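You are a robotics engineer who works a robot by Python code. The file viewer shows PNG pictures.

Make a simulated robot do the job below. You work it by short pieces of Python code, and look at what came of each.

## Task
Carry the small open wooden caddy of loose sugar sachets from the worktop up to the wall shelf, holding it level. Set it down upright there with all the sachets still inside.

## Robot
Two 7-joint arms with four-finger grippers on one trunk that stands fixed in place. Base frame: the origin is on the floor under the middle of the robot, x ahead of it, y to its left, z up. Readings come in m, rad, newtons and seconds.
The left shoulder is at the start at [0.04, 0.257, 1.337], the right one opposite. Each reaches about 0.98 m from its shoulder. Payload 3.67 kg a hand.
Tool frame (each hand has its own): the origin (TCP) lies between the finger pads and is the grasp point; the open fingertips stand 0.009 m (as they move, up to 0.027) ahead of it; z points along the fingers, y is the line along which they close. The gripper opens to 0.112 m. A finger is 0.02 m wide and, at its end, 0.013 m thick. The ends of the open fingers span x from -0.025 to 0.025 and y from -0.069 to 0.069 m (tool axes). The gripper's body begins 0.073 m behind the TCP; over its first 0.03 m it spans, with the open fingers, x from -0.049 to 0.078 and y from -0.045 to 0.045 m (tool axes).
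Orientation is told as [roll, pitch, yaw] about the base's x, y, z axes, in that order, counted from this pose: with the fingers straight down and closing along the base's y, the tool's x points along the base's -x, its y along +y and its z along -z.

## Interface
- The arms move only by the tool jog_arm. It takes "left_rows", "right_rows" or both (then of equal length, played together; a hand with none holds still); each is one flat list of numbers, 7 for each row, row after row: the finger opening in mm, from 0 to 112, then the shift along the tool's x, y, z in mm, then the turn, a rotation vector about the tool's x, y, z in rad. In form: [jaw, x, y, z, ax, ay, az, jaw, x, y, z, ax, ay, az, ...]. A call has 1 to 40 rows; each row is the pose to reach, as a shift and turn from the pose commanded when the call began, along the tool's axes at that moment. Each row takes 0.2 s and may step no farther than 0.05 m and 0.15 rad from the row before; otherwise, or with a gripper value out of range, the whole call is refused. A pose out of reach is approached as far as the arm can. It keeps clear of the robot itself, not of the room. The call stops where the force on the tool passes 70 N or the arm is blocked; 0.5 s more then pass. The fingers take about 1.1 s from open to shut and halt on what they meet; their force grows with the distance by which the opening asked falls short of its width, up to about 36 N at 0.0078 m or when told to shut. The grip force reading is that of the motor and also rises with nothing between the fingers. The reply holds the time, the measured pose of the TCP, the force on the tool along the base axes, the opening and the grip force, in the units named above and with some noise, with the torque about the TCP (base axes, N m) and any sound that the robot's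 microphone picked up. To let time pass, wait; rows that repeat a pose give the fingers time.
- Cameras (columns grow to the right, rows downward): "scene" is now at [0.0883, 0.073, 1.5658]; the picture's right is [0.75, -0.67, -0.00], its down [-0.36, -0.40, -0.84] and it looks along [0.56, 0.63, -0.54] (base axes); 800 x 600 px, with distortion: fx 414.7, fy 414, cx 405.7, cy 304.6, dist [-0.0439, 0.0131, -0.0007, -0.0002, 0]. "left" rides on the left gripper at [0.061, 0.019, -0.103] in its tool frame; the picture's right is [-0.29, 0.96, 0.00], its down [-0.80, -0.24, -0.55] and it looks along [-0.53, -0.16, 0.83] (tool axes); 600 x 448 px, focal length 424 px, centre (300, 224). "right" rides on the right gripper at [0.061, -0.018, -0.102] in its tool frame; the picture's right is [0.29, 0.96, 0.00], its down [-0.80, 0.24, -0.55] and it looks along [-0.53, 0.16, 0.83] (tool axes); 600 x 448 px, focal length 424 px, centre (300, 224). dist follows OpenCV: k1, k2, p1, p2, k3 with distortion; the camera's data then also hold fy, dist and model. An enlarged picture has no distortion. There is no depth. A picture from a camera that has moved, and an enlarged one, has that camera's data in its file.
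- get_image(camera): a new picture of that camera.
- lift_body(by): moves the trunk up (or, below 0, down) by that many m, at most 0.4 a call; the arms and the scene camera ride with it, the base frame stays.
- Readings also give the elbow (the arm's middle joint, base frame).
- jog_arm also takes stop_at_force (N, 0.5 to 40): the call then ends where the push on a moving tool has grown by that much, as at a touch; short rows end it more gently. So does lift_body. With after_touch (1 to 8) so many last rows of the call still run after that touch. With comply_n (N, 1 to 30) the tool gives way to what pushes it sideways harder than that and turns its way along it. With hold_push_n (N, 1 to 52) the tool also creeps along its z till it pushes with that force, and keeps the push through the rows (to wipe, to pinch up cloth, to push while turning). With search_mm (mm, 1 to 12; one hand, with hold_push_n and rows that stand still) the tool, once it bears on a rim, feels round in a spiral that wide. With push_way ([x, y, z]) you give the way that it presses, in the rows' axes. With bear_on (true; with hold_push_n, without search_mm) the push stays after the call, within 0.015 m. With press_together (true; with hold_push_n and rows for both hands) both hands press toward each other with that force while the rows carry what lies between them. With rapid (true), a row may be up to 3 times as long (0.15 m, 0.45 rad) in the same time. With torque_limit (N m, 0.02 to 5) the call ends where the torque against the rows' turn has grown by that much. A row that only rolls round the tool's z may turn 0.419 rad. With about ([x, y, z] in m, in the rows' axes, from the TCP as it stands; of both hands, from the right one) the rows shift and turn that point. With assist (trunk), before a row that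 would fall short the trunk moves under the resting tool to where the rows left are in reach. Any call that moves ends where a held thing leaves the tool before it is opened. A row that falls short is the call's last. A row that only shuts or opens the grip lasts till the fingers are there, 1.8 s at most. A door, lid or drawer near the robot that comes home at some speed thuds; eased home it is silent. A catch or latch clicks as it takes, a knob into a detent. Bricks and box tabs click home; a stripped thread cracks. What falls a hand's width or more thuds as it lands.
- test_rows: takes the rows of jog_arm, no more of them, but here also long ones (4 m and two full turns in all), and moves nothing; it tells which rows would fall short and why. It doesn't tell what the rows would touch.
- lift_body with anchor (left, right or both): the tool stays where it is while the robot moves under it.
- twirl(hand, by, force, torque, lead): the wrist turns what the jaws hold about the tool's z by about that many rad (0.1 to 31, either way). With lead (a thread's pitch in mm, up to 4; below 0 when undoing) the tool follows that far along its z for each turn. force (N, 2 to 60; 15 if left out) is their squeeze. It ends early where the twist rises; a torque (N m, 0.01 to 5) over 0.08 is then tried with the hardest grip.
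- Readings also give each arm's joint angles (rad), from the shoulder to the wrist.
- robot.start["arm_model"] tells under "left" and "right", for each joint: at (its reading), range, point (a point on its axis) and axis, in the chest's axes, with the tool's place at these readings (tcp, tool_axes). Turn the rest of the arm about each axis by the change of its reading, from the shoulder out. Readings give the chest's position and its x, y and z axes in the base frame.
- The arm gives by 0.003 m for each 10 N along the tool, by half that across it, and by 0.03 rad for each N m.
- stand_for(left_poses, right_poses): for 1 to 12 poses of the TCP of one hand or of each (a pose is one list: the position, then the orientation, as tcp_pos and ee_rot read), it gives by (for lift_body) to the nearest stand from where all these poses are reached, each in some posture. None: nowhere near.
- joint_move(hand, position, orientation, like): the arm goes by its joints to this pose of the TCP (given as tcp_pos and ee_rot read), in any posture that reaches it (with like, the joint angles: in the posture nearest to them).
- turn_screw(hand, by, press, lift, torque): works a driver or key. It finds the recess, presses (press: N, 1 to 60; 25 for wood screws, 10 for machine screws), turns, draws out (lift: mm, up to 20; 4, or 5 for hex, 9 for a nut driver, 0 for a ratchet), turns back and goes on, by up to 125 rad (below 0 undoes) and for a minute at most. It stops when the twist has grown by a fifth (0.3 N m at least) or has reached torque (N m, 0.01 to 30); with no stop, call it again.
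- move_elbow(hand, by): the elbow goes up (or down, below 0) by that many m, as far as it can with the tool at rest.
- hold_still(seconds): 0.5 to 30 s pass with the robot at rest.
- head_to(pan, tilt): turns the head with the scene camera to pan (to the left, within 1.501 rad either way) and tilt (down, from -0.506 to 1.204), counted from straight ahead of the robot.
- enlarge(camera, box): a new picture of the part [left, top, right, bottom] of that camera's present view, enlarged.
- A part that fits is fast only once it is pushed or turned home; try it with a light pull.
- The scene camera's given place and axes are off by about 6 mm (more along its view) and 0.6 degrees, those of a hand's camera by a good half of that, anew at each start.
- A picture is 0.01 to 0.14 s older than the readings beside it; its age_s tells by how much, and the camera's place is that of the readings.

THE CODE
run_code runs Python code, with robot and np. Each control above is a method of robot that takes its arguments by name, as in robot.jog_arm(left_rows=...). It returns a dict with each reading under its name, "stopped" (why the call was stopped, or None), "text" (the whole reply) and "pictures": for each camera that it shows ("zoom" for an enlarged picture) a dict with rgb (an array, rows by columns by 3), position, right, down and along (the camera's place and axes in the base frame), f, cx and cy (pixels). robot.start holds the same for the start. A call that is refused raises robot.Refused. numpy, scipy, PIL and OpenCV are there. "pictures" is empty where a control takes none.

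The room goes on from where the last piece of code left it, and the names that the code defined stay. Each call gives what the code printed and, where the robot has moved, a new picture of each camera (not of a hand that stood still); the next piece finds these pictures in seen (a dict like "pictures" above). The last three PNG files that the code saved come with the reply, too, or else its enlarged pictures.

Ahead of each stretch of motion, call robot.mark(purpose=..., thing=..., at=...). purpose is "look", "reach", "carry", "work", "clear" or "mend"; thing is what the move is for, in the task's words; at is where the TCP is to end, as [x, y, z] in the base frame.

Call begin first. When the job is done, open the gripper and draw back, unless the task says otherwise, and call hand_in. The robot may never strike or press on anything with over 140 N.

Request:
begin()

```text
The code runs in /workdir/runs/start0.
clock: 0.0
left_tcp_pos: [0.477, 0.4992, 1.5935]
left_ee_rot: [-0.002, 0.001, 0.0]
left_wrist_force: [-0.1, -0.7, -0.3]
left_moment: [0.01, 0.0, 0.0]
left_grip_width: 0.1122
left_grip_force: 0.0
left_joint angles: [-0.182, 2.557, 0.298, 1.007, 2.457, -2.011, -0.098]
left_elbow: [0.1259, 0.4417, 1.6256]
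right_tcp_pos: [0.3521, 0.0078, 1.5945]
right_ee_rot: [0.003, -0.001, -0.003]
right_wrist_force: [0.3, 0.8, -0.5]
right_moment: [-0.02, 0.01, 0.04]
right_grip_width: 0.1118
right_grip_force: 0.0
right_joint angles: [2.55, 0.293, -1.536, 1.349, -0.654, 2.009, -1.847]
right_elbow: [0.232, -0.3268, 1.6223]
trunk travel left (down, up): [-0.457, 0.057]
chest position: [0.0048, 0.0017, 1.3358]
chest axes: [[1.0, -0.0002, -0.0035], [0.0002, 1.0, -0.0016], [0.0035, 0.0016, 1.0]]
head pan, tilt: [0.843, 0.562]
at 0 s; pictures: scene, right, left
```

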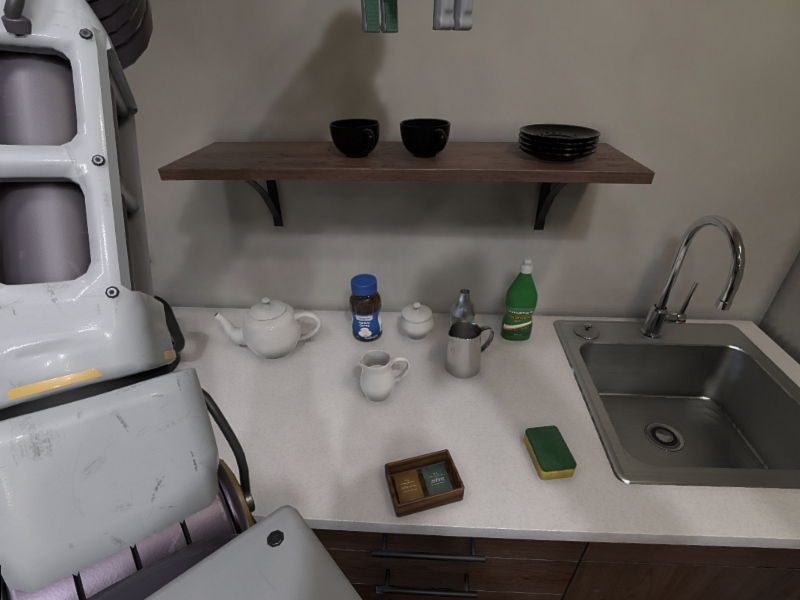

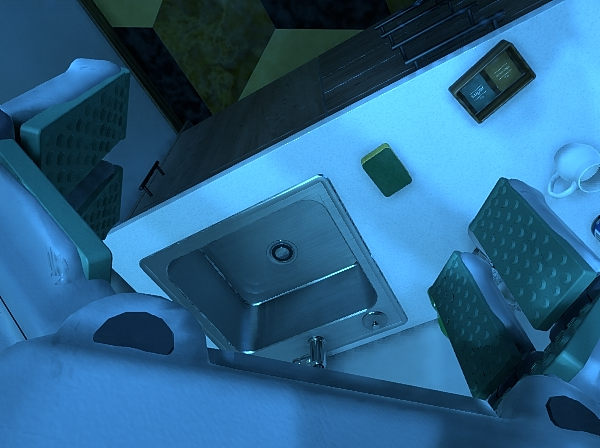

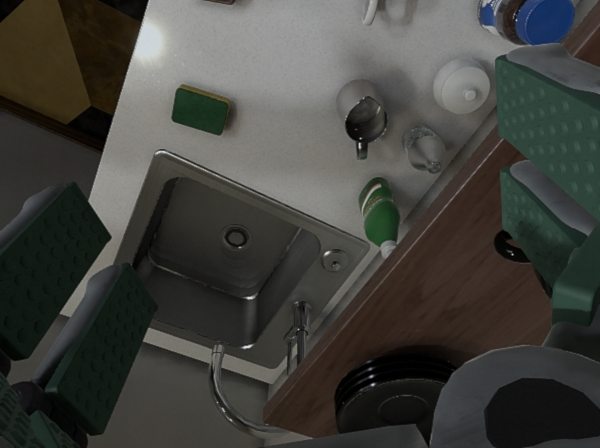

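```python
import numpy as np, cv2
from PIL import Image
S=robot.start
print(S.keys())
for k,p in S['pictures'].items():
    print(k,{a:(b if a!='rgb' else b.shape) for a,b in p.items()})
print(S['arm_model'])
z1=robot.enlarge(camera='scene',box=[360,430,490,530])
print(z1['text']); print({a:(b if a!='rgb' else b.shape) for a,b in z1['pictures']['zoom'].items()})
z2=robot.enlarge(camera='right',box=[430,30,560,130])
z3=robot.enlarge(camera='scene',box=[140,60,420,270])
```

```text
dict_keys(['stopped', 'text', 'clock', 'left_tcp_pos', 'left_ee_rot', 'left_wrist_force', 'left_moment', 'left_grip_width', 'left_grip_force', 'left_joint angles', 'left_elbow', 'right_tcp_pos', 'right_ee_rot', 'right_wrist_force', 'right_moment', 'right_grip_width', 'right_grip_force', 'right_joint angles', 'right_elbow', 'trunk travel left (down, up)', 'chest position', 'chest axes', 'head pan, tilt', 'pictures', 'arm_model'])
scene {'position': array([0.0883, 0.073 , 1.5658]), 'right': array([ 0.7467, -0.6652, -0.0016]), 'down': array([-0.3579, -0.3998, -0.8439]), 'along': array([ 0.5607,  0.6306, -0.5366]), 'f': 414.7, 'cx': 405.7, 'cy': 304.6, 'fy': 414.0, 'dist': array([-0.0439,  0.0131, -0.0007, -0.0002,  0.    ]), 'model': 'radial', 'age_s': 0.036, 'rgb': (600, 800, 3)}
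right {'position': array([ 0.2912, -0.011 ,  1.6977]), 'right': array([-2.867e-01,  9.580e-01,  4.000e-04]), 'down': array([0.7978, 0.2386, 0.5537]), 'along': array([ 0.5304,  0.159 , -0.8327]), 'f': 424.0, 'cx': 300.0, 'cy': 224.0, 'age_s': 0.019, 'rgb': (448, 600, 3)}
left {'position': array([0.4165, 0.5189, 1.6964]), 'right': array([ 0.2882,  0.9575, -0.0012]), 'down': array([ 0.7976, -0.2394,  0.5536]), 'along': array([ 0.5298, -0.1604, -0.8329]), 'f': 424.0, 'cx': 300.0, 'cy': 224.0, 'age_s': 0.034, 'rgb': (448, 600, 3)}
{'left': {'at': [-0.18064, 2.55708, 0.29845, 1.00671, 2.45673, -2.01027, -0.09721], 'range': [[-1.15192, 2.96706], [-0.40143, 2.56563], [-2.56563, 2.56563], [0.03491, 2.51327], [-2.86234, 2.86234], [-2.00713, 2.00713], [-3.00197, 3.00197]], 'point': [[0.0353, 0.1789, 0.0013], [0.0353, 0.2544, 0.0015], [0.0508, 0.3124, 0.0881], [0.1183, 0.4399, 0.29], [0.2203, 0.4703, 0.3678], [0.4643, 0.4939, 0.4851], [0.4646, 0.494, 0.4301]], 'axis': [[0.0, -1.0, -0.0016], [0.9843, 0.0003, -0.1762], [-0.147, -0.5504, -0.8219], [0.1966, 0.7981, -0.5696], [-0.8978, -0.087, -0.4317], [0.097, -0.9953, -0.0013], [-0.0067, -0.0019, 1.0]], 'slides': [False, False, False, False, False, False, False], 'tcp': [0.4658, 0.4943, 0.2636], 'tool_axes': [[-1.0, 0.0, -0.0067], [0.0, 1.0, 0.0019], [0.0067, 0.0019, -1.0]]}, 'right': {'at': [2.55028, 0.29304, -1.53589, 1.34931, -0.65502, 2.00905, -1.84621], 'range': [[-1.15192, 2.96706], [-0.40143, 2.56563], [-2.56563, 2.56563], [0.03491, 2.51327], [-2.86234, 2.86234], [-2.00713, 2.00713], [-3.00197, 3.00197]], 'point': [[0.0353, -0.1833, 0.0007], [0.0353, -0.2587, 0.0006], [0.0913, -0.2893, 0.0846], [0.2261, -0.3298, 0.2889], [0.2732, -0.2346, 0.3671], [0.3396, 0.0015, 0.4839], [0.34, 0.0018, 0.4289]], 'axis': [[0.0, -1.0, -0.0016],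 [0.8322, 0.0009, -0.5545], [0.5308, -0.2902, 0.7962], [-0.8373, -0.0343, 0.5457], [0.2445, 0.8692, 0.4298], [-0.9619, 0.2733, -0.0056], [0.007, 0.0042, -1.0]], 'slides': [False, False, False, False, False, False, False], 'tcp': [0.3411, 0.0025, 0.2624], 'tool_axes': [[-1.0, 0.0013, -0.007], [0.0013, 1.0, 0.0042], [0.007, 0.0042, -1.0]]}}
5.84 times; it has an f, cx and cy of its own
{'position': array([0.0883, 0.073 , 1.5658]), 'right': array([ 0.7467, -0.6652, -0.0016]), 'down': array([-0.3579, -0.3998, -0.8439]), 'along': array([ 0.5607,  0.6306, -0.5366]), 'f': 2422.6, 'cx': 285.3, 'cy': -737.5, 'age_s': 0.036, 'rgb': (602, 800, 3)}
at 0 s; pictures: 002_zoom.png, 003_zoom.png, 004_zoom.png
```

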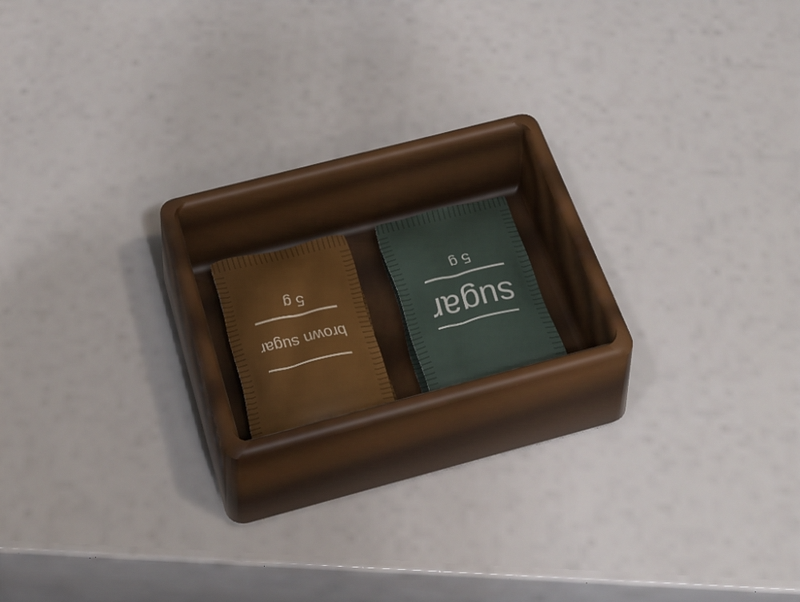

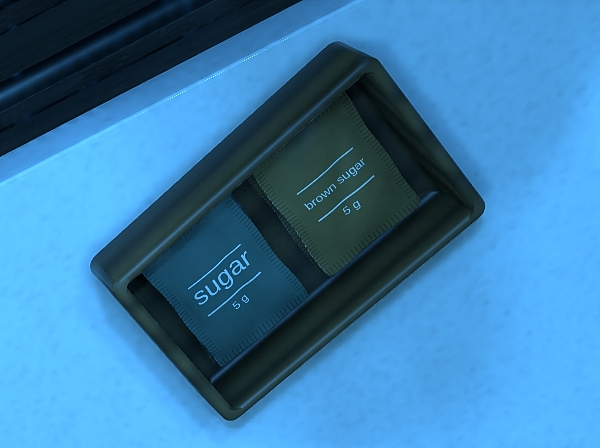

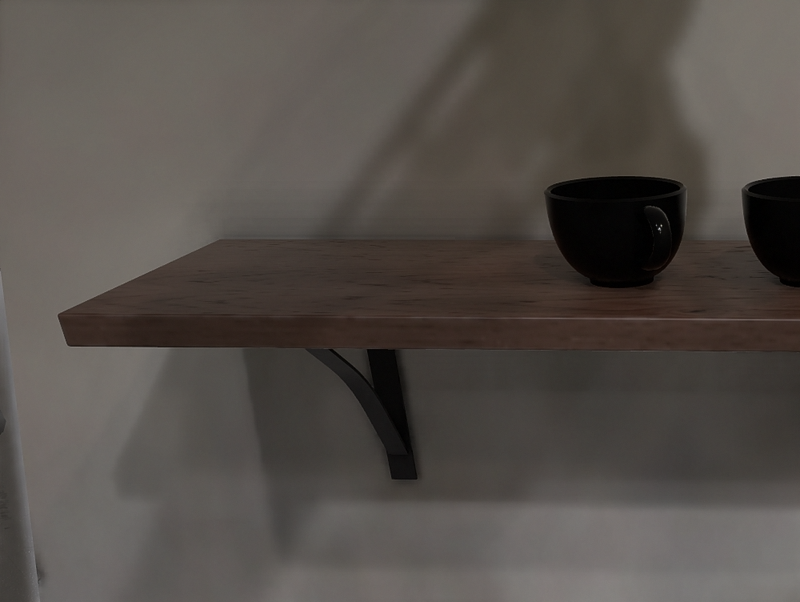

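```python
def ray(p,u,v):
    if 'dist' in p:
        K=np.array([[p['f'],0,p['cx']],[0,p.get('fy',p['f']),p['cy']],[0,0,1.]])
        x,y=cv2.undistortPoints(np.array([[[u,v]]],float),K,np.array(p['dist']))[0,0]
    else:
        x,y=(u-p['cx'])/p['f'],(v-p['cy'])/p['f']
    d=x*np.array(p['right'])+y*np.array(p['down'])+np.array(p['along'])
    return np.array(p['position']),d/np.linalg.norm(d)
def tri(*rs):
    A=np.zeros((3,3));b=np.zeros(3)
    for o,d in rs:
        M=np.eye(3)-np.outer(d,d);A+=M;b+=M@o
    X=np.linalg.solve(A,b)
    return X,[float(np.linalg.norm(np.cross(X-o,d))) for o,d in rs]
def onz(p,u,v,z):
    o,d=ray(p,u,v);return o+d*(z-o[2])/d[2]
def proj(p,X):
    d=np.array(X)-p['position'];x,y,z=d@p['right'],d@p['down'],d@p['along']
    if 'dist' in p:
        K=np.array([[p['f'],0,p['cx']],[0,p.get('fy',p['f']),p['cy']],[0,0,1.]])
        return cv2.projectPoints(np.array([[x,y,z]]),np.zeros(3),np.zeros(3),K,np.array(p['dist']))[0][0,0]
    return np.array([p['cx']+p['f']*x/z,p['cy']+p['f']*y/z])
np.set_printoptions(precision=4,suppress=True)
Z1=z1['pictures']['zoom'];Z2=z2['pictures']['zoom'];Z3=z3['pictures']['zoom']
P=S['pictures']
for n,a,b in [('BLi',(178,209),(472,208)),('BRi',(523,125),(233,405)),('FRi',(615,340),(127,286)),('FLi',(240,440),(367,73)),
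  ('BL',(160,203),(488,207)),('BR',(535,110),(230,423)),('FR',(636,345),(108,288)),('FL',(226,460),(374,58)),
  ('FLb',(233,524),(335,38)),('FRb',(626,417),(88,265)),('g5',(460,258),(245,304)),('b5',(293,300),(352,207))]:
    print(n,*tri(ray(Z1,*a),ray(Z2,*b)))
print('drain',tri(ray(P['scene'],664,436),ray(P['right'],283,252),ray(P['left'],236,237)))
print('knob',tri(ray(P['scene'],586,331),ray(P['right'],374,320),ray(P['left'],334,260)))
z4=robot.enlarge(camera='scene',box=[500,100,680,235])
z5=robot.enlarge(camera='left',box=[230,270,468,448])
z6=robot.enlarge(camera='scene',box=[300,0,500,150])
```

```text
BLi [0.3597 0.4248 0.9591] [0.0009816107533097292, 0.0009816107533098801]
BRi [0.4544 0.3775 0.96  ] [0.0014517391026040417, 0.0014517391026040323]
FRi [0.4243 0.3144 0.9564] [0.0006240401117858094, 0.0006240401117856741]
FLi [0.3291 0.3623 0.9539] [0.0006141638333631057, 0.000614163833363106]
BL [0.3577 0.4309 0.9577] [0.0007272543206859386, 0.0007272543206862335]
BR [0.4614 0.3797 0.9596] [0.0008427094777092118, 0.0008427094777090443]
FR [0.4273 0.3087 0.9562] [0.0014858640992831, 0.0014858640992830012]
FL [0.3238 0.3626 0.9512] [4.766933084229235e-05, 4.7669330842437234e-05]
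FLb [0.3231 0.3585 0.9255] [0.0009517719674411113, 0.0009517719674408935]
FRb [0.4271 0.3097 0.9229] [0.0005212580798427912, 0.0005212580798428421]
g5 [0.4203 0.3702 0.9385] [0.00011476194164753875, 0.00011476194164757215]
b5 [0.3748 0.392  0.9376] [0.0007508183446164037, 0.0007508183446162526]
drain (array([1.0094, 0.1532, 0.7464]), [0.005080487603738675, 0.006311019446678744, 0.0027218151161006584])
knob (array([1.0305, 0.4143, 0.9158]), [0.004633405976686396, 0.006707325981695494, 0.002422638260670319])
at 0 s; pictures: 005_zoom.png, 006_zoom.png, 007_zoom.png
```

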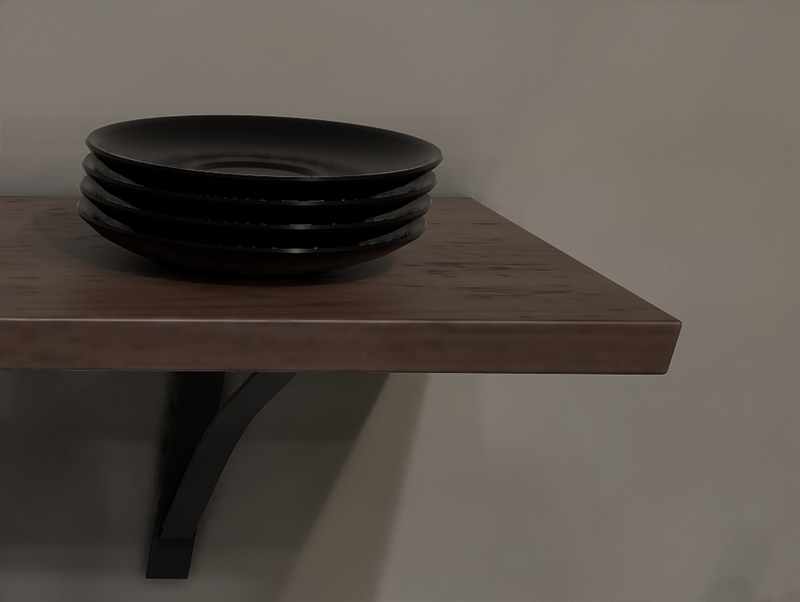

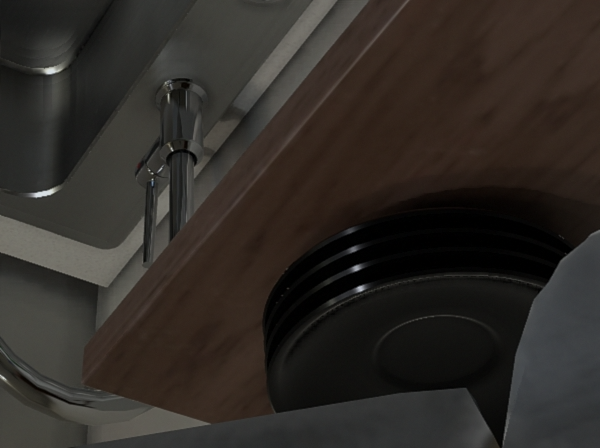

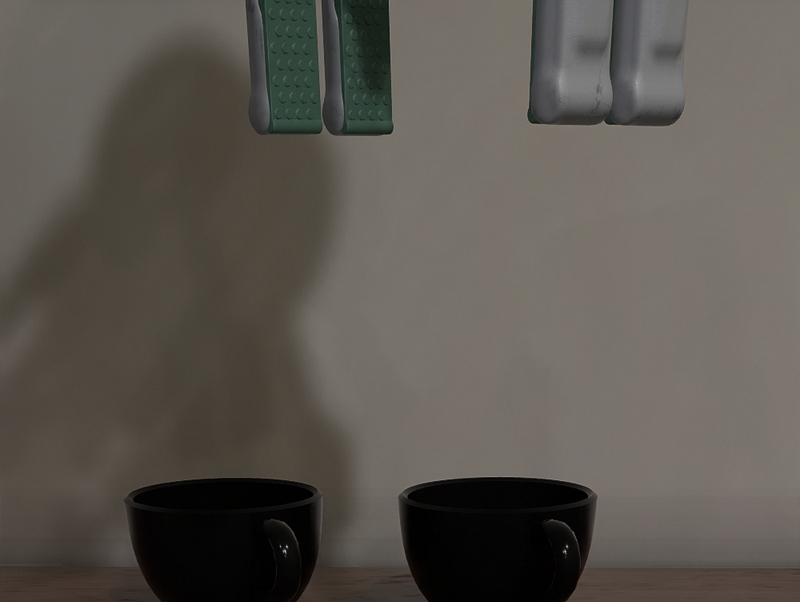

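```python
Z4=z4['pictures']['zoom'];Z5=z5['pictures']['zoom'];Z6=z6['pictures']['zoom']
print('shelf FR top',tri(ray(Z4,682,322),ray(Z5,84,384)))
print('shelf FR bot',tri(ray(Z4,667,374),ray(Z5,85,348)))
print('plate ctr',tri(ray(Z4,265,167),ray(Z5,438,352)))
print('soap top',tri(ray(P['scene'],528,261),ray(P['left'],389,252)))
print('sugarbowl knob',tri(ray(P['scene'],417,305),ray(P['left'],470,95)))
for zs in (1.34,1.35,1.36,1.37):
    FR=onz(Z4,682,322,zs);BR=onz(Z4,470,197,zs);FL=onz(Z3,58,314,zs);BL=onz(Z3,222,239,zs)
    print(zs,FL,FR,BL,BR,np.linalg.norm(FL-FR),np.linalg.norm(BL-BR),np.linalg.norm(FL-BL),np.linalg.norm(FR-BR),np.degrees(np.arctan2(*(FR-FL)[[1,0]])))
    u=(FR-FL)/np.linalg.norm(FR-FL);n=np.array([-u[1],u[0],0])
    print('  left cam edge',[(onz(Z5,*q,zs)-FL)@n for q in [(84,384),(408,0)]])
for zc in (0.91,0.92):
    print(zc,[onz(P['scene'],*q,zc) for q in [(310,519),(795,538),(180,307),(750,321)]])
# fingertips of the left hand
print(proj(Z6,np.array(S['left_tcp_pos'])+[0,0.056,-0.009]),proj(Z6,np.array(S['left_tcp_pos'])+[0,-0.066,-0.009]))
```

```text
shelf FR top (array([0.8982, 0.3245, 1.3797]), [0.0020591583351645534, 0.0020591583351642984])
shelf FR bot (array([0.898 , 0.3237, 1.3593]), [0.0022575417752443675, 0.00225754177524464])
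plate ctr (array([0.8697, 0.5036, 1.4157]), [0.001010689069857786, 0.001010689069857919])
soap top (array([0.8759, 0.5341, 1.1322]), [0.00394921750474259, 0.003949217504742656])
sugarbowl knob (array([0.7012, 0.7241, 0.9956]), [0.003579212552883102, 0.003579212552882998])
1.34 [0.2888 1.1095 1.34  ] [1.0615 0.3766 1.34  ] [0.4901 1.3156 1.34  ] [1.275  0.5845 1.34  ] 1.06491833616227 1.0727181644085897 0.28812560479038757 0.29800431529967314 -43.48338797933418
  left cam edge [np.float64(-0.12540528814269117), np.float64(-0.11819631719820277)]
1.35 [0.2799 1.0636 1.35  ] [1.0184 0.3632 1.35  ] [0.4723 1.2606 1.35  ] [1.2225 0.5618 1.35  ] 1.0177563195031794 1.0252107169148523 0.27536539200073357 0.28480660425894355 -43.48338797933418
  left cam edge [np.float64(-0.09202842486332942), np.float64(-0.08502172583086368)]
1.36 [0.271  1.0177 1.36  ] [0.9753 0.3498 1.36  ] [0.4545 1.2055 1.36  ] [1.1699 0.5392 1.36  ] 0.9705943028440884 0.9777032694211149 0.26260517921107934 0.271608893218214 -43.48338797933418
  left cam edge [np.float64(-0.05865156158396752), np.float64(-0.05184713446352461)]
1.37 [0.2622 0.9718 1.37  ] [0.9322 0.3363 1.37  ] [0.4367 1.1505 1.37  ] [1.1174 0.5165 1.37  ] 0.9234322861849975 0.9301958219273775 0.24984496642142548 0.25841118217748443 -43.48338797933418
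  left cam edge [np.float64(-0.025274698304605853), np.float64(-0.018672543096185552)]
0.91 [array([0.2209, 0.4587, 0.91  ]), array([ 0.7733, -0.0868,  0.91  ]), array([0.2669, 1.2789, 0.91  ]), array([1.442 , 0.1272, 0.91  ])]
0.92 [array([0.2189, 0.4529, 0.92  ]), array([ 0.7628, -0.0844,  0.92  ]), array([0.2642, 1.2605, 0.92  ]), array([1.4214, 0.1264, 0.92  ])]
[326.5958 115.4921] [608.3012 102.7306]
at 0 s; pictures: none, as the robot has not moved
```

```python
from scipy.spatial.transform import Rotation as Rot, Slerp
R0=np.diag([-1.,1,-1])
def Rof(rpy): return Rot.from_euler('xyz',rpy).as_matrix()@R0
def rpyof(R): return Rot.from_matrix(R@R0.T).as_euler('xyz')
zs=1.377
FR=onz(Z4,682,322,zs);FL=onz(Z3,58,314,zs)
u=(FR-FL)/np.linalg.norm(FR-FL);n=np.array([-u[1],u[0],0])
def st(X): return np.array([(X-FL)@u,(X-FL)@n,X[2]])
print(FL,FR,u,n)
print('cup1 foot front',st(onz(Z3,621,288,zs)),'cup1 rim L/R',st(onz(Z3,545,191,zs+0.065)),st(onz(Z3,687,190,zs+0.065)))
print('wall',st(onz(Z3,222,239,zs)),st(onz(Z3,500,240,zs)))
for nm,q in dict(jug=(377,392),teapot=(272,345),steel=(463,368),coffee=(367,333),sponge=(550,460)).items(): print(nm,onz(P['scene'],*q,0.92),st(onz(P['scene'],*q,0.92)))
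C=np.array([0.392,0.370,0.956]);yaw=np.radians(-26.6)
print('caddy st',st(C))
yawS=np.arctan2(n[1],n[0])
for tilt in (0,15,20,25,30,35):
  for s_,t_ in ((0.17,0.11),):
    T=FL+u*s_+n*t_+[0,0,0.036]
    pi=-np.radians(tilt)
    r=robot.stand_for(left_poses=[list(C)+[0,pi,yaw],list(T)+[0,pi,yawS],list(T+[0,0,0.04])+[0,pi,yawS]])
    print(tilt,T,r['text'])
```

```text
[0.2559 0.9396 1.377 ] [0.902  0.3269 1.377 ] [ 0.7256 -0.6881  0.    ] [0.6881 0.7256 0.    ]
cup1 foot front [0.3533 0.0794 1.377 ] cup1 rim L/R [0.3104 0.0608 1.442 ] [0.4025 0.0667 1.442 ]
wall [0.0035 0.2409 1.377 ] [0.2327 0.242  1.377 ]
jug [0.4795 0.6077 0.92  ] [ 0.3906 -0.087   0.92  ]
teapot [0.3843 0.9149 0.92  ] [0.1101 0.0704 0.92  ]
steel [0.6787 0.5354 0.92  ] [ 0.5849 -0.0024  0.92  ]
coffee [0.595  0.7958 0.92  ] [0.345 0.129 0.92 ]
sponge [0.606  0.2571 0.92  ] [ 0.7237 -0.2543  0.92  ]
caddy st [ 0.4907 -0.3197  0.956 ]
0 [0.455  0.9025 1.413 ] by: None
15 [0.455  0.9025 1.413 ] by: None
20 [0.455  0.9025 1.413 ] by: None
25 [0.455  0.9025 1.413 ] by: None
30 [0.455  0.9025 1.413 ] by: None
35 [0.455  0.9025 1.413 ] by: 0.0
at 0 s; pictures: scene
```

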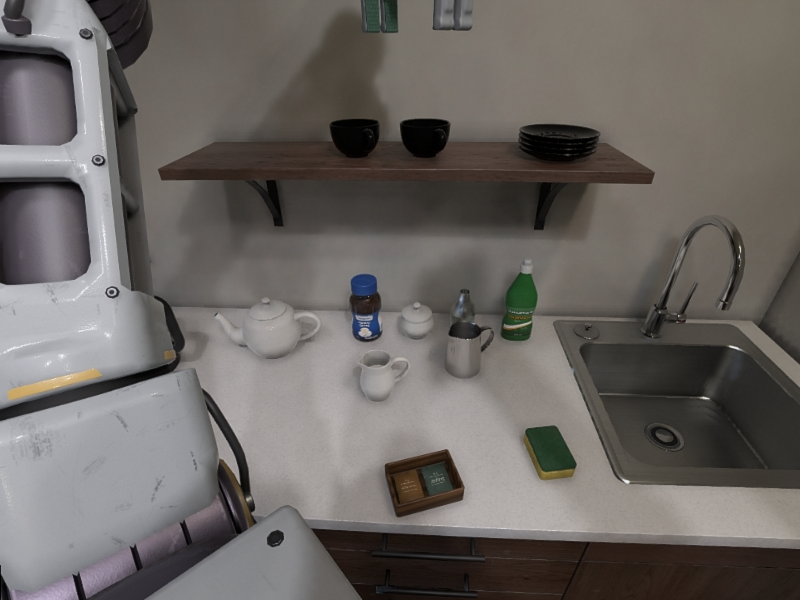

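```python
def rows_from(p0,Ra,poses):
    out=[]
    for j,p,R in poses:
        out+= [float(j)]+list(1000*(Ra.T@(np.array(p)-p0)))+list(Rot.from_matrix(Ra.T@R).as_rotvec())
    return [float(x) for x in out]
p0=np.array(S['left_tcp_pos']);Ra=Rof(S['left_ee_rot'])
for tilt in (25,30,35,40,45):
    pi=-np.radians(tilt)
    Rg=Rof([0,pi,yaw])
    print('--- tilt',tilt,'grasp',robot.stand_for(left_poses=[list(C)+[0,pi,yaw]])['text'])
    for s_,t_ in ((0.17,0.11),(0.19,0.09)):
        T=FL+u*s_+n*t_+[0,0,0.036];Rs=Rof([0,pi,yawS])
        print(s_,t_,robot.stand_for(left_poses=[list(T)+[0,pi,yawS],list(T+[0,0,0.03])+[0,pi,yawS]])['text'])
        poses=[(112,C-Rg[:,2]*0.10,Rg),(112,C,Rg),(70,C+[0,0,0.1],Rg),(70,T-n*0.22+u*0.06+[0,0,0.04],Rs),(70,T+[0,0,0.03],Rs),(70,T,Rs)]
        print(robot.test_rows(left_rows=rows_from(p0,Ra,poses))['text'])
```

```text
--- tilt 25 grasp by: 0.0
0.17 0.11 by: None
every row is in reach
0.19 0.09 by: None
every row is in reach
--- tilt 30 grasp by: 0.0
0.17 0.11 by: None
left hand would fall short: row 1 (row 1: joint 4 at its end (1 is at the shoulder); short by 0.036 m and 0.052 rad; another posture of the arm reaches the last pose; with assist the robot looks for a place from which the rows are in reach)
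0.19 0.09 by: 0.0
left hand would fall short: row 1 (row 1: joint 4 at its end (1 is at the shoulder); short by 0.036 m and 0.052 rad; another posture of the arm reaches the last pose; with assist the robot looks for a place from which the rows are in reach)
--- tilt 35 grasp by: 0.0
0.17 0.11 by: 0.0
left hand would fall short: row 1 (row 1: joint 4 at its end (1 is at the shoulder); short by 0.084 m and 0.122 rad; another posture of the arm reaches the last pose; with assist the robot looks for a place from which the rows are in reach)
0.19 0.09 by: 0.0
left hand would fall short: row 1 (row 1: joint 4 at its end (1 is at the shoulder); short by 0.084 m and 0.122 rad; another posture of the arm reaches the last pose; with assist the robot looks for a place from which the rows are in reach)
--- tilt 40 grasp by: 0.0
0.17 0.11 by: 0.0
left hand would fall short: row 1, 4 (row 1: joint 4 at its end (1 is at the shoulder); short by 0.107 m and 0.157 rad; another posture of the arm reaches the last pose; with assist the robot looks for a place from which the rows are in reach)
0.19 0.09 by: 0.0
left hand would fall short: row 1, 4 (row 1: joint 4 at its end (1 is at the shoulder); short by 0.107 m and 0.157 rad; another posture of the arm reaches the last pose; with assist the robot looks for a place from which the rows are in reach)
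--- tilt 45 grasp by: 0.0
0.17 0.11 by: 0.0
left hand would fall short: row 1, 4 (row 1: joint 4 at its end (1 is at the shoulder); short by 0.124 m and 0.192 rad; another posture of the arm reaches the last pose; with assist the robot looks for a place from which the rows are in reach)
0.19 0.09 by: 0.0
left hand would fall short: row 1, 4 (row 1: joint 4 at its end (1 is at the shoulder); short by 0.124 m and 0.192 rad; another posture of the arm reaches the last pose; with assist the robot looks for a place from which the rows are in reach)
at 0 s; pictures: scene
```

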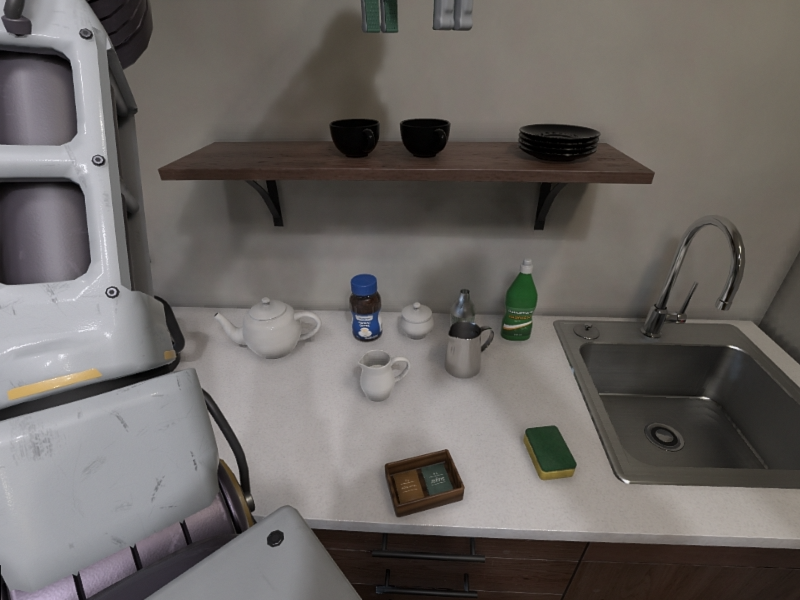

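```python
def ease(x): return 0.5-0.5*np.cos(np.pi*np.clip(x,0,1))
def bez(pts,t):
    pts=[np.array(p,float) for p in pts]
    while len(pts)>1: pts=[a*(1-t)+b*t for a,b in zip(pts[:-1],pts[1:])]
    return pts[0]
tilt=np.radians(25)
Rg=Rof([0,-tilt,yaw])
pre=C-Rg[:,2]*0.04+[0,0,0.035]
N=22
sl=Slerp([0,1],Rot.from_matrix([Ra,Rg]))
poses=[(112,bez([p0,pre+[0.07,0.07,0.22],pre],ease(i/N)),sl(ease(i/N)).as_matrix()) for i in range(1,N+1)]
print(max(np.linalg.norm(a[1]-b[1]) for a,b in zip(poses[:-1],poses[1:])))
sh=np.array([0.04,0.257,1.337])
print([round(float(np.linalg.norm(p-R[:,2]*0.2215-sh)),3) for _,p,R in poses])
rows=rows_from(p0,Ra,poses)
t=robot.test_rows(left_rows=rows)['text'];print(t)
if t.startswith('every row'):
    robot.mark(purpose='reach',thing='wooden caddy of sugar sachets',at=[float(x) for x in pre])
    r=robot.jog_arm(left_rows=rows);print(r['text'])
    cmd_p,cmd_R=pre.copy(),Rg.copy()
    print(pre,rpyof(Rg))
```

```text
0.042626848101439935
[0.689, 0.68, 0.665, 0.645, 0.62, 0.592, 0.562, 0.529, 0.497, 0.465, 0.436, 0.409, 0.385, 0.366, 0.35, 0.339, 0.331, 0.326, 0.323, 0.321, 0.32, 0.32]
every row is in reach
clock: 4.9
left_tcp_pos: [0.3773, 0.3774, 1.0277]
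left_ee_rot: [0.001, -0.437, -0.461]
left_wrist_force: [0.3, -0.2, 0.2]
left_moment: [0.0, 0.01, -0.01]
left_grip_width: 0.1122
left_grip_force: 0.1
left_joint angles: [0.492, 1.988, -0.988, 2.459, 1.321, -0.576, 0.267]
left_elbow: [-0.0016, 0.5892, 1.4499]
right_tcp_pos: [0.3524, 0.0078, 1.5943]
right_ee_rot: [0.002, 0.001, -0.003]
right_wrist_force: [0.0, -0.3, 1.1]
right_moment: [0.03, -0.03, 0.01]
right_grip_width: 0.1118
right_grip_force: 0.1
right_joint angles: [2.548, 0.293, -1.538, 1.347, -0.656, 2.011, -1.848]
right_elbow: [0.2325, -0.3274, 1.6252]
left joints allow a turn about the tool's z of: [5.934, -2.793]
trunk travel left (down, up): [-0.457, 0.057]
chest position: [0.0035, 0.0025, 1.3353]
chest axes: [[1.0, 0.0, -0.0028], [0.0, 1.0, -0.0018], [0.0028, 0.0018, 1.0]]
head pan, tilt: [0.843, 0.562]
[0.3769 0.3776 1.0273] [-0.     -0.4363 -0.4643]
at 5 s; pictures: scene, left
```

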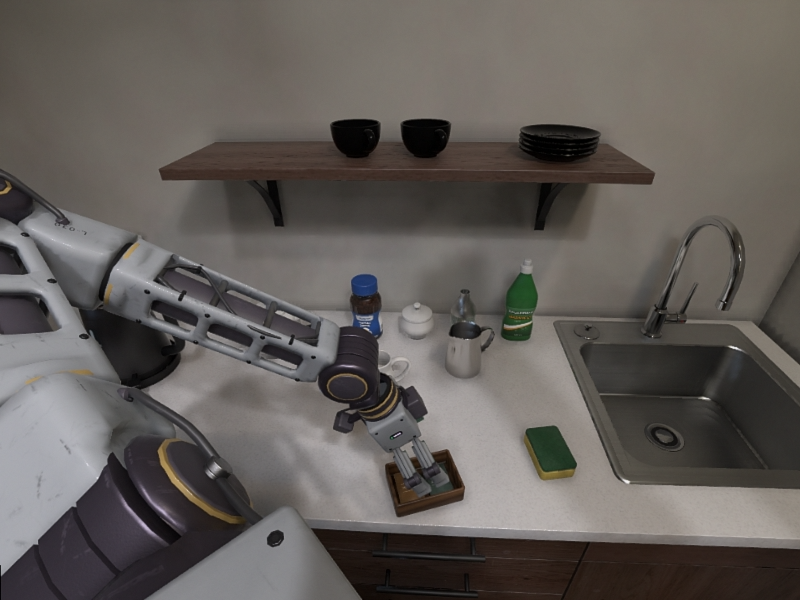

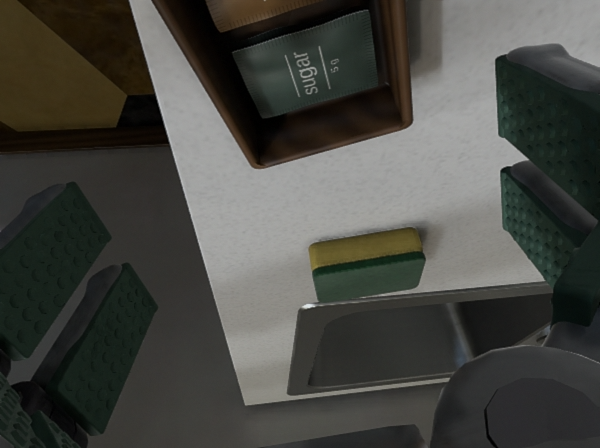

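```python
L1=seen['left']
z7=robot.enlarge(camera='left',box=[140,0,440,224]);Z7=z7['pictures']['zoom']
print('g5',tri(ray(Z1,460,258),ray(Z2,245,304),ray(L1,336,68)),tri(ray(Z1,460,258),ray(L1,336,68)),tri(ray(Z2,245,304),ray(L1,336,68)))
print('FR',tri(ray(Z1,636,345),ray(Z2,108,288),ray(L1,253,171)))
print('BR',tri(ray(Z1,535,110),ray(Z2,230,423),ray(L1,414,128)))
```

```text
g5 (array([0.425 , 0.3777, 0.9234]), [0.0030753483562641014, 0.0021199995482065405, 0.0012408936025268087]) (array([0.4279, 0.3778, 0.9205]), [0.00166423959337147, 0.001664239593371542]) (array([0.4234, 0.3784, 0.9231]), [0.0005856630703440513, 0.0005856630703440224])
FR (array([0.4301, 0.3128, 0.9451]), [0.0035030777661328233, 0.0013344753785287148, 0.0023067748130214272])
BR (array([0.4687, 0.3893, 0.9429]), [0.0029063754370626305, 0.0037460295733547128, 0.0021512815481296893])
at 5 s; pictures: 044_zoom.png
```

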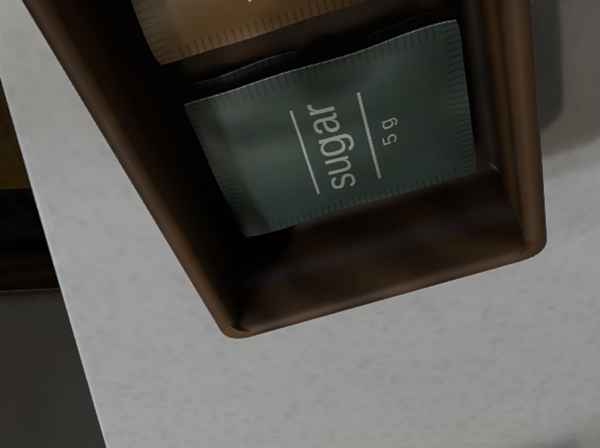

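```python
from scipy.optimize import least_squares
obs={
'BLi':[('s',Z1,178,209),('r',Z2,472,208)],
'BRi':[('s',Z1,523,125),('r',Z2,233,405),('l',Z7,527,250)],
'FRi':[('s',Z1,615,340),('r',Z2,127,286),('l',Z7,240,329)],
'FLi':[('s',Z1,240,440),('r',Z2,367,73)],
'BL':[('s',Z1,160,203),('r',Z2,488,207)],'BR':[('s',Z1,535,110),('r',Z2,230,423),('l',Z7,548,255)],
'FR':[('s',Z1,636,345),('r',Z2,108,288),('l',Z7,227,342)],'FL':[('s',Z1,226,460),('r',Z2,374,58)],
'FLb':[('s',Z1,233,524),('r',Z2,335,38)],'FRb':[('s',Z1,626,417),('r',Z2,88,265)],
'a1':[('s',Z1,425,282),('l',Z7,358,93),('r',Z2,261,272)],
'a2':[('s',Z1,503,264),('l',Z7,380,178),('r',Z2,207,317)],
'a3':[('s',Z1,439,329),('l',Z7,292,110),('r',Z2,241,244)],
'a4':[('s',Z1,519,310),('l',Z7,318,194),('r',Z2,188,288)],
'c1':[('s',Z1,376,226),('l',Z7,457,20),('r',Z2,308,293)],
'c2':[('s',Z1,504,196),('l',Z7,476,172),('r',Z2,222,367)],
'drain':[('s',P['scene'],664,436),('r',P['right'],283,252),('l',P['left'],236,237)],
'knob':[('s',P['scene'],586,331),('r',P['right'],374,320),('l',P['left'],334,260)],
'sinkFL':[('s',P['scene'],621,481),('r',P['right'],325,176),('l',P['left'],158,151),('l',L1,301,306)],
'shT':[('s',Z4,682,322),('l',Z5,84,384)],'shB':[('s',Z4,667,374),('l',Z5,85,348)],
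'plate':[('s',Z4,265,167),('l',Z5,438,352)],
'sbk':[('s',P['scene'],417,305),('l',P['left'],470,95)],
}
def corr(p,c):
    M=np.array([p['right'],p['down'],p['along']]).T
    M2=M@Rot.from_rotvec(c[3:]).as_matrix()
    q=dict(p);q['position']=np.array(p['position'])+M@c[:3];q['right'],q['down'],q['along']=M2.T
    return q
def BA(obs):
    names=list(obs);X0=np.array([tri(*[ray(p,a,b) for _,p,a,b in obs[k]])[0] for k in names])
    ci={'s':0,'r':1,'l':2}
    sig=np.array([[.004,.004,.006,.007,.007,.007],[.002,.002,.003,.004,.004,.004],[.002,.002,.003,.004,.004,.004]])
    def res(x):
        c=x[:18].reshape(3,6);X=x[18:].reshape(-1,3);out=list((c/sig).ravel())
        for k,Xk in zip(names,X):
            s=0.0004 if k[0] in 'ac' else 0.0015
            for cam,p,a,b in obs[k]:
                q=corr(p,c[ci[cam]]);d=(Xk-q['position'])@q['along']
                out+=list((proj(q,Xk)-[a,b])/q['f']*d/s)
        return np.array(out)
    s=least_squares(res,np.r_[np.zeros(18),X0.ravel()],x_scale=0.005)
    print('cost',s.cost,len(s.fun));c=s.x[:18].reshape(3,6);print(c)
    return c,dict(zip(names,s.x[18:].reshape(-1,3)))
cc,X=BA(obs)
for k in X: print(k,X[k])
Z1c=corr(Z1,cc[0]);Z7c=corr(Z7,cc[2]);Z2c=corr(Z2,cc[1])
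zr=(X['BRi'][2]+X['FRi'][2])/2
for nm,p,qs in (('scene',Z1c,[(160,203),(535,110),(636,345),(226,460)]),('right',Z2c,[(488,207),(230,423),(108,288),(374,58)])):
    Q=np.array([onz(p,*q,zr-0.001) for q in qs]);d=Q[1]-Q[0]+Q[2]-Q[3]
    print(nm,Q.mean(0),np.degrees(np.arctan2(d[1],d[0])),np.linalg.norm(d)/2,np.linalg.norm(Q[0]-Q[3]+Q[1]-Q[2])/2)
for a,b in (((22,0),(221,330)),((531,0),(546,240))):
    d=onz(Z7c,*b,zr)-onz(Z7c,*a,zr);print(np.degrees(np.arctan2(d[1],d[0])))
```

```text
cost 28.39758383735318 138
[[-0.0011 -0.0035 -0.0018 -0.0039 -0.0066  0.0056]
 [ 0.0002 -0.0001 -0.0042 -0.0019  0.0037  0.0017]
 [ 0.0009 -0.0021  0.0055  0.0041  0.0011  0.0009]]
BLi [0.359  0.4369 0.9477]
BRi [0.4571 0.3902 0.9459]
FRi [0.4249 0.3238 0.9451]
FLi [0.3277 0.3727 0.9429]
BL [0.357  0.4432 0.9464]
BR [0.4643 0.3927 0.9448]
FR [0.4275 0.3177 0.945 ]
FL [0.3222 0.3729 0.9402]
FLb [0.3216 0.3693 0.9131]
FRb [0.428  0.3195 0.9098]
a1 [0.4077 0.3822 0.9248]
a2 [0.4303 0.3709 0.9243]
a3 [0.4003 0.3689 0.9243]
a4 [0.4221 0.3571 0.9248]
c1 [0.4108 0.4069 0.9226]
c2 [0.4479 0.3881 0.9231]
drain [1.008  0.1582 0.7412]
knob [1.0266 0.4188 0.9146]
sinkFL [0.6602 0.154  0.9131]
shT [0.8922 0.3279 1.377 ]
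shB [0.8919 0.3272 1.3567]
plate [0.8613 0.5044 1.4146]
sbk [0.695  0.7258 0.9969]
scene [0.3929 0.3815 0.9445] -25.60507273167562 0.11916790917557347 0.08263714171321171
right [0.3928 0.3813 0.9445] -26.510415832668105 0.118646451133363 0.08202610452101547
-26.061103615198007
-26.25130539718467
at 5 s; pictures: none, as the robot has not moved
```

```python
G=np.array([0.393,0.381,0.944]);yaw=np.radians(-26.1);Rg=Rof([0,-tilt,yaw])
N=8
sl=Slerp([0,1],Rot.from_matrix([cmd_R,Rg]))
poses=[(112,bez([cmd_p,G-Rg[:,2]*0.02+[0,0,0.025],G],ease(i/N)),sl(ease(i/N)).as_matrix()) for i in range(1,N+1)]
poses+=[(j,G,Rg) for j in (102,93,86,80,74,70)]
rows=rows_from(cmd_p,cmd_R,poses)
t=robot.test_rows(left_rows=rows)['text'];print(t)
if t.startswith('every row'):
    robot.mark(purpose='reach',thing='wooden caddy of sugar sachets',at=[float(x) for x in G])
    r=robot.jog_arm(left_rows=rows);print(r['text'])
    cmd_p,cmd_R=G.copy(),Rg.copy()
    z8=robot.enlarge(camera='scene',box=[350,410,510,530])
```

```text
every row is in reach
clock: 9.0
left_tcp_pos: [0.3915, 0.3818, 0.9441]
left_ee_rot: [0.003, -0.436, -0.454]
left_wrist_force: [1.3, 0.1, 1.8]
left_mean force: [-0.01, 0.32, 0.68]
left_moment: [0.0, -0.02, -0.01]
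left_grip_width: 0.0853
left_grip_force: 35.0
left_joint angles: [0.403, 1.766, -1.063, 2.311, 1.028, -0.559, 0.407]
left_elbow: [0.0377, 0.6088, 1.3823]
right_tcp_pos: [0.3524, 0.0081, 1.5943]
right_ee_rot: [0.002, 0.001, -0.003]
right_wrist_force: [0.3, 0.4, -0.2]
right_mean force: [0.05, -0.11, 0.15]
right_moment: [0.0, 0.01, 0.0]
right_grip_width: 0.1118
right_grip_force: 0.1
right_joint angles: [2.548, 0.293, -1.538, 1.347, -0.656, 2.011, -1.848]
right_elbow: [0.2325, -0.3274, 1.6252]
left joints allow a turn about the tool's z of: [5.76, -2.618]
trunk travel left (down, up): [-0.457, 0.057]
chest position: [0.0037, 0.0027, 1.3353]
chest axes: [[1.0, 0.0, -0.0029], [0.0, 1.0, -0.0019], [0.0029, 0.0019, 1.0]]
head pan, tilt: [0.843, 0.562]
at 9 s; pictures: scene, left, 047_zoom.png
```

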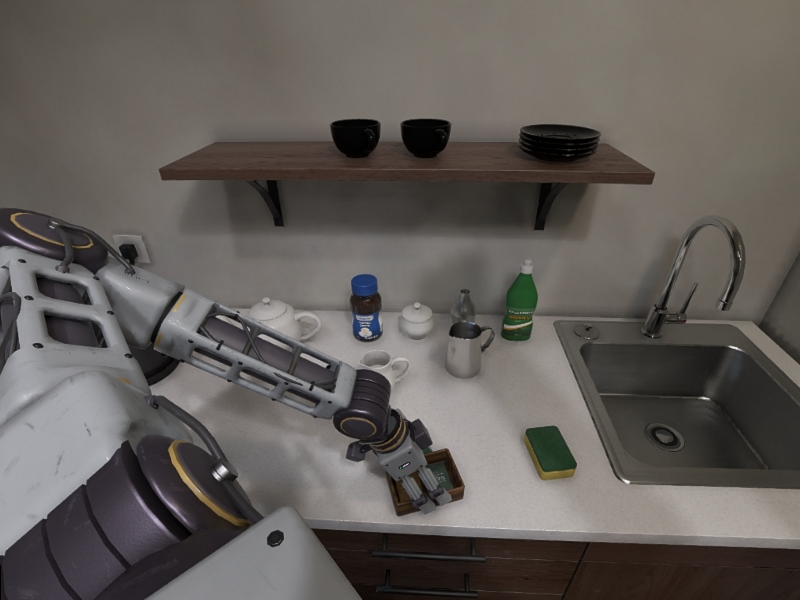

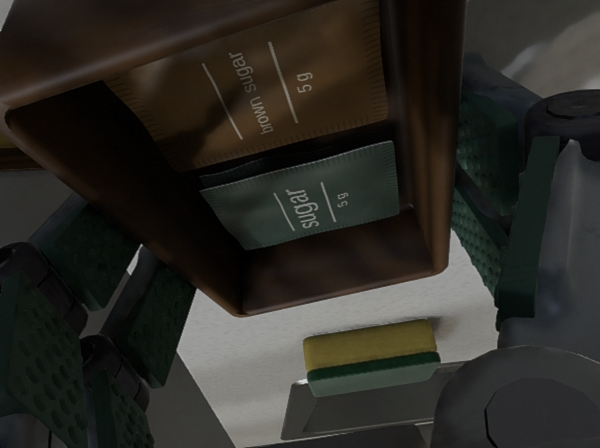

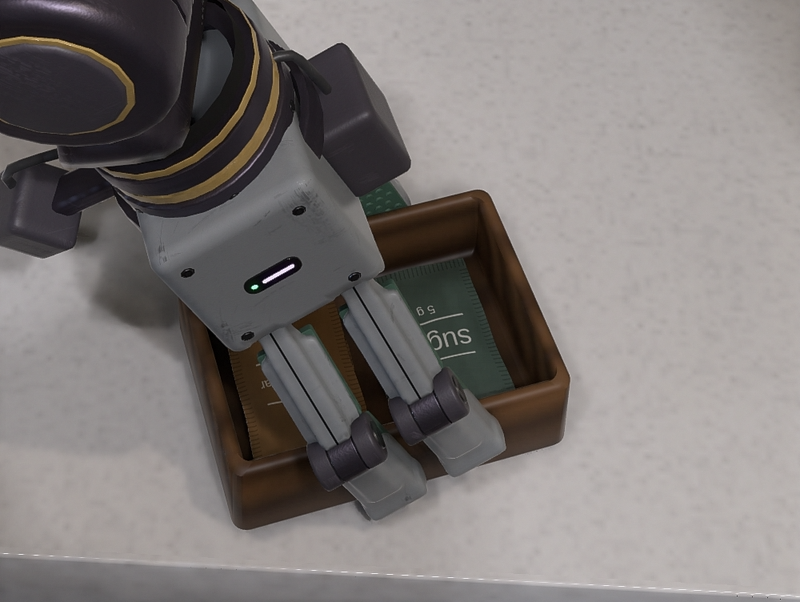

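```python
L2=seen['left']
Z3c=corr(Z3,cc[0]);Z4c=corr(Z4,cc[0])
FR=onz(Z4c,682,322,zs);FL=onz(Z3c,58,314,zs)
u=(FR-FL)/np.linalg.norm(FR-FL);n=np.array([-u[1],u[0],0]);print(FL,FR,u,np.linalg.norm(FR-FL))
def W(s,t,z): return np.array([*(FL+u*s+n*t)[:2],z])
yawS=np.radians(46)
up=G+[0.008,0.008,0.06]
def carry(start,N=34):
    ctrl=[start,start+[0.05,0.06,0.15],W(0.32,-0.19,1.45),W(0.22,-0.15,1.54),W(0.175,0.09,1.46),W(0.175,0.105,1.432)]
    ts=np.linspace(0,1,400);pts=np.array([bez(ctrl,t) for t in ts]);L=np.r_[0,np.cumsum(np.linalg.norm(np.diff(pts,axis=0),axis=1))]
    out=[]
    for i in range(1,N+1):
        e=ease(i/N);t=np.interp(e*L[-1],L,ts)
        out.append((70,bez(ctrl,t),Rof([0,-tilt,yaw+(yawS-yaw)*e])))
    return out
cp=carry(up)
for j,p,R in cp:
    y=rpyof(R)[2];ax=np.array([np.cos(y),np.sin(y),0]);ay=np.array([-ax[1],ax[0],0])
    cs=[st(p+a*0.06*ax+b*0.043*ay+[0,0,h]) for a in(-1,1) for b in(-1,1) for h in(-0.036,0)]
    cl=min(np.hypot(max(0,-c[1]),max(0,c[2]-zs,1.355-c[2])) for c in cs)
    print(st(p),round(cl,3),round(np.linalg.norm(p-R[:,2]*0.2215-sh),3))
t=robot.test_rows(left_rows=rows_from(cmd_p,cmd_R,[(70,up,Rg)]+cp+[(70,cp[-1][1]-[0,0,0.03],cp[-1][2])]))['text'];print(t)
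if t.startswith('every row'):
    robot.mark(purpose='carry',thing='wooden caddy of sugar sachets',at=[float(x) for x in W(0.175,0.105,1.412)])
    poses=[(70,bez([G,G+[0,0,0.03],up],ease(i/5)),Rg) for i in range(1,6)]
    r=robot.jog_arm(left_rows=rows_from(cmd_p,cmd_R,poses));print(r['text'])
    cmd_p=up.copy()
```

```text
[0.2555 0.9632 1.377 ] [0.8884 0.3271 1.377 ] [ 0.7052 -0.709   0.    ] 0.8973174022585078
[ 0.5096 -0.3011  1.0055] 0.424 0.352
[ 0.5093 -0.2988  1.01  ] 0.419 0.352
[ 0.5085 -0.2952  1.0176] 0.411 0.352
[ 0.507  -0.2904  1.0281] 0.399 0.351
[ 0.5045 -0.2847  1.0416] 0.384 0.35
[ 0.5007 -0.2783  1.0578] 0.366 0.349
[ 0.4953 -0.2715  1.0767] 0.346 0.349
[ 0.4884 -0.2642  1.0979] 0.324 0.349
[ 0.4798 -0.2567  1.1212] 0.301 0.35
[ 0.4695 -0.249   1.1464] 0.276 0.353
[ 0.4575 -0.2409  1.1731] 0.25 0.358
[ 0.444  -0.2326  1.201 ] 0.223 0.366
[ 0.429  -0.2238  1.2298] 0.197 0.376
[ 0.4127 -0.2145  1.259 ] 0.171 0.39
[ 0.395  -0.2043  1.2885] 0.147 0.406
[ 0.3763 -0.1932  1.3176] 0.125 0.426
[ 0.3566 -0.1807  1.346 ] 0.107 0.448
[ 0.3363 -0.1666  1.373 ] 0.093 0.473
[ 0.3154 -0.1505  1.3981] 0.077 0.499
[ 0.2945 -0.1319  1.4204] 0.06 0.527
[ 0.2741 -0.1109  1.4392] 0.047 0.556
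[ 0.2548 -0.0875  1.4535] 0.044 0.584
[ 0.2374 -0.0623  1.4632] 0.05 0.612
[ 0.2224 -0.0365  1.4682] 0.055 0.637
[ 0.2099 -0.0112  1.4692] 0.056 0.66
[0.1999 0.0127 1.4674] 0.054 0.68
[0.1921 0.0345 1.4635] 0.05 0.697
[0.1861 0.0537 1.4584] 0.045 0.711
[0.1817 0.0701 1.4527] 0.04 0.723
[0.1786 0.0834 1.447 ] 0.034 0.733
[0.1766 0.0936 1.4416] 0.029 0.739
[0.1755 0.1004 1.4369] 0.024 0.743
[0.175  0.1041 1.4334] 0.02 0.745
[0.175 0.105 1.432] 0.019 0.745
every row is in reach
clock: 11.2
left_tcp_pos: [0.4012, 0.3884, 1.0057]
left_ee_rot: [0.002, -0.436, -0.454]
left_wrist_force: [-0.4, 0.5, -1.5]
left_moment: [-0.02, 0.0, 0.0]
left_grip_width: 0.0853
left_grip_force: 34.8
left_joint angles: [0.454, 1.888, -0.972, 2.365, 1.281, -0.595, 0.265]
left_elbow: [0.0214, 0.598, 1.421]
right_tcp_pos: [0.3524, 0.0079, 1.5943]
right_ee_rot: [0.002, 0.001, -0.003]
right_wrist_force: [0.3, -0.5, 0.9]
right_moment: [0.01, 0.01, 0.01]
right_grip_width: 0.1118
right_grip_force: 0.0
right_joint angles: [2.548, 0.293, -1.536, 1.347, -0.656, 2.011, -1.848]
right_elbow: [0.2325, -0.3274, 1.6252]
left joints allow a turn about the tool's z of: [6.109, -2.793]
trunk travel left (down, up): [-0.457, 0.057]
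chest position: [0.0037, 0.0026, 1.3353]
chest axes: [[1.0, 0.0, -0.0029], [0.0, 1.0, -0.0019], [0.0029, 0.0019, 1.0]]
head pan, tilt: [0.843, 0.562]
at 11 s; pictures: scene, left
```

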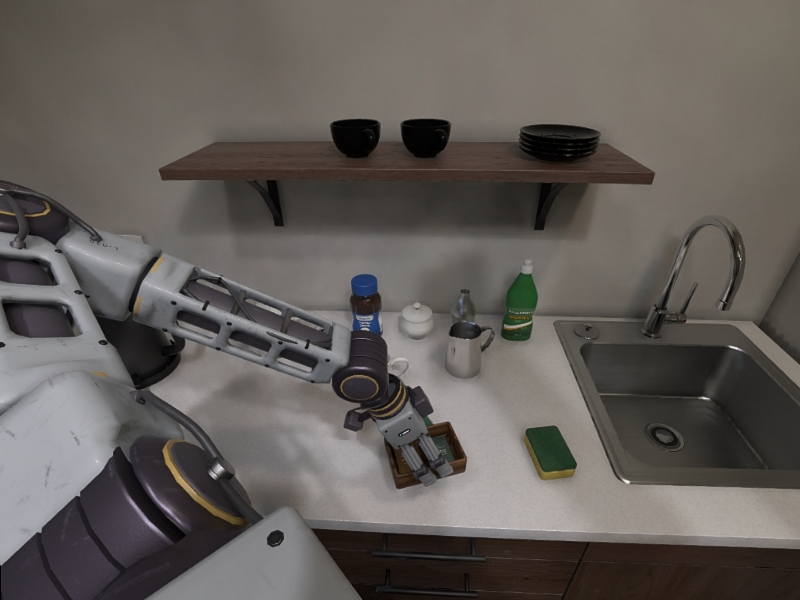

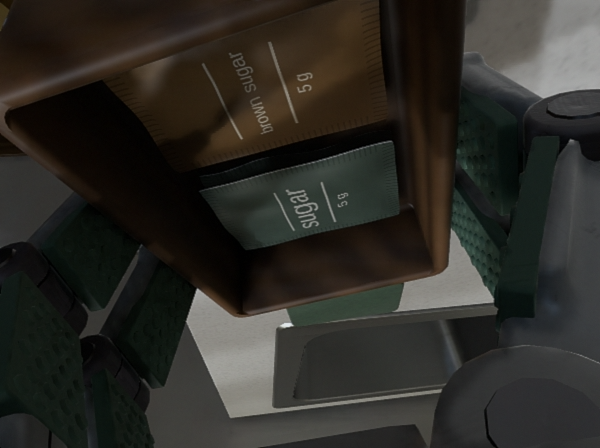

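```python
yawS=np.radians(45)
def carry(start,N=34):
    ctrl=[start,start+[0.05,0.06,0.15],W(0.32,-0.19,1.45),W(0.21,-0.16,1.54),W(0.18,0.08,1.455),W(0.18,0.095,1.432)]
    ts=np.linspace(0,1,400);pts=np.array([bez(ctrl,t) for t in ts]);L=np.r_[0,np.cumsum(np.linalg.norm(np.diff(pts,axis=0),axis=1))]
    out=[]
    for i in range(1,N+1):
        e=ease(i/N);t=np.interp(e*L[-1],L,ts)
        out.append((70,bez(ctrl,t),Rof([0,-tilt,yaw+(yawS-yaw)*e])))
    return out
cp=carry(cmd_p)
t=robot.test_rows(left_rows=rows_from(cmd_p,cmd_R,cp+[(70,cp[-1][1]-[0,0,0.03],cp[-1][2])]))['text'];print(t)
if t.startswith('every row'):
    robot.mark(purpose='carry',thing='wooden caddy of sugar sachets',at=[float(x) for x in W(0.18,0.095,1.412)])
    r=robot.jog_arm(left_rows=rows_from(cmd_p,cmd_R,cp));print(r['text'])
    cmd_p,cmd_R=cp[-1][1].copy(),cp[-1][2].copy();print(cmd_p,rpyof(cmd_R))
```

```text
every row is in reach
clock: 19.2
left_tcp_pos: [0.4477, 0.9031, 1.4337]
left_ee_rot: [-0.005, -0.439, 0.791]
left_wrist_force: [0.0, -0.1, -0.2]
left_moment: [-0.01, -0.02, -0.07]
left_grip_width: 0.0853
left_grip_force: 34.6
left_joint angles: [-0.239, 2.15, -0.005, 0.667, 2.128, -1.398, 0.035]
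left_elbow: [0.1172, 0.5514, 1.5173]
right_tcp_pos: [0.3521, 0.008, 1.5944]
right_ee_rot: [0.002, 0.001, -0.003]
right_wrist_force: [-0.4, -0.1, 0.4]
right_moment: [0.0, -0.04, 0.0]
right_grip_width: 0.1118
right_grip_force: 0.1
right_joint angles: [2.548, 0.297, -1.536, 1.353, -0.656, 2.011, -1.847]
right_elbow: [0.232, -0.3289, 1.6212]
left joints allow a turn about the tool's z of: [2.967, -3.142]
trunk travel left (down, up): [-0.457, 0.057]
chest position: [0.0051, 0.0046, 1.3361]
chest axes: [[1.0, 0.0, -0.0032], [0.0, 1.0, -0.0029], [0.0032, 0.0029, 1.0]]
head pan, tilt: [0.843, 0.562]
[0.4498 0.9026 1.432 ] [ 0.     -0.4363  0.7854]
at 19 s; pictures: scene, left
```

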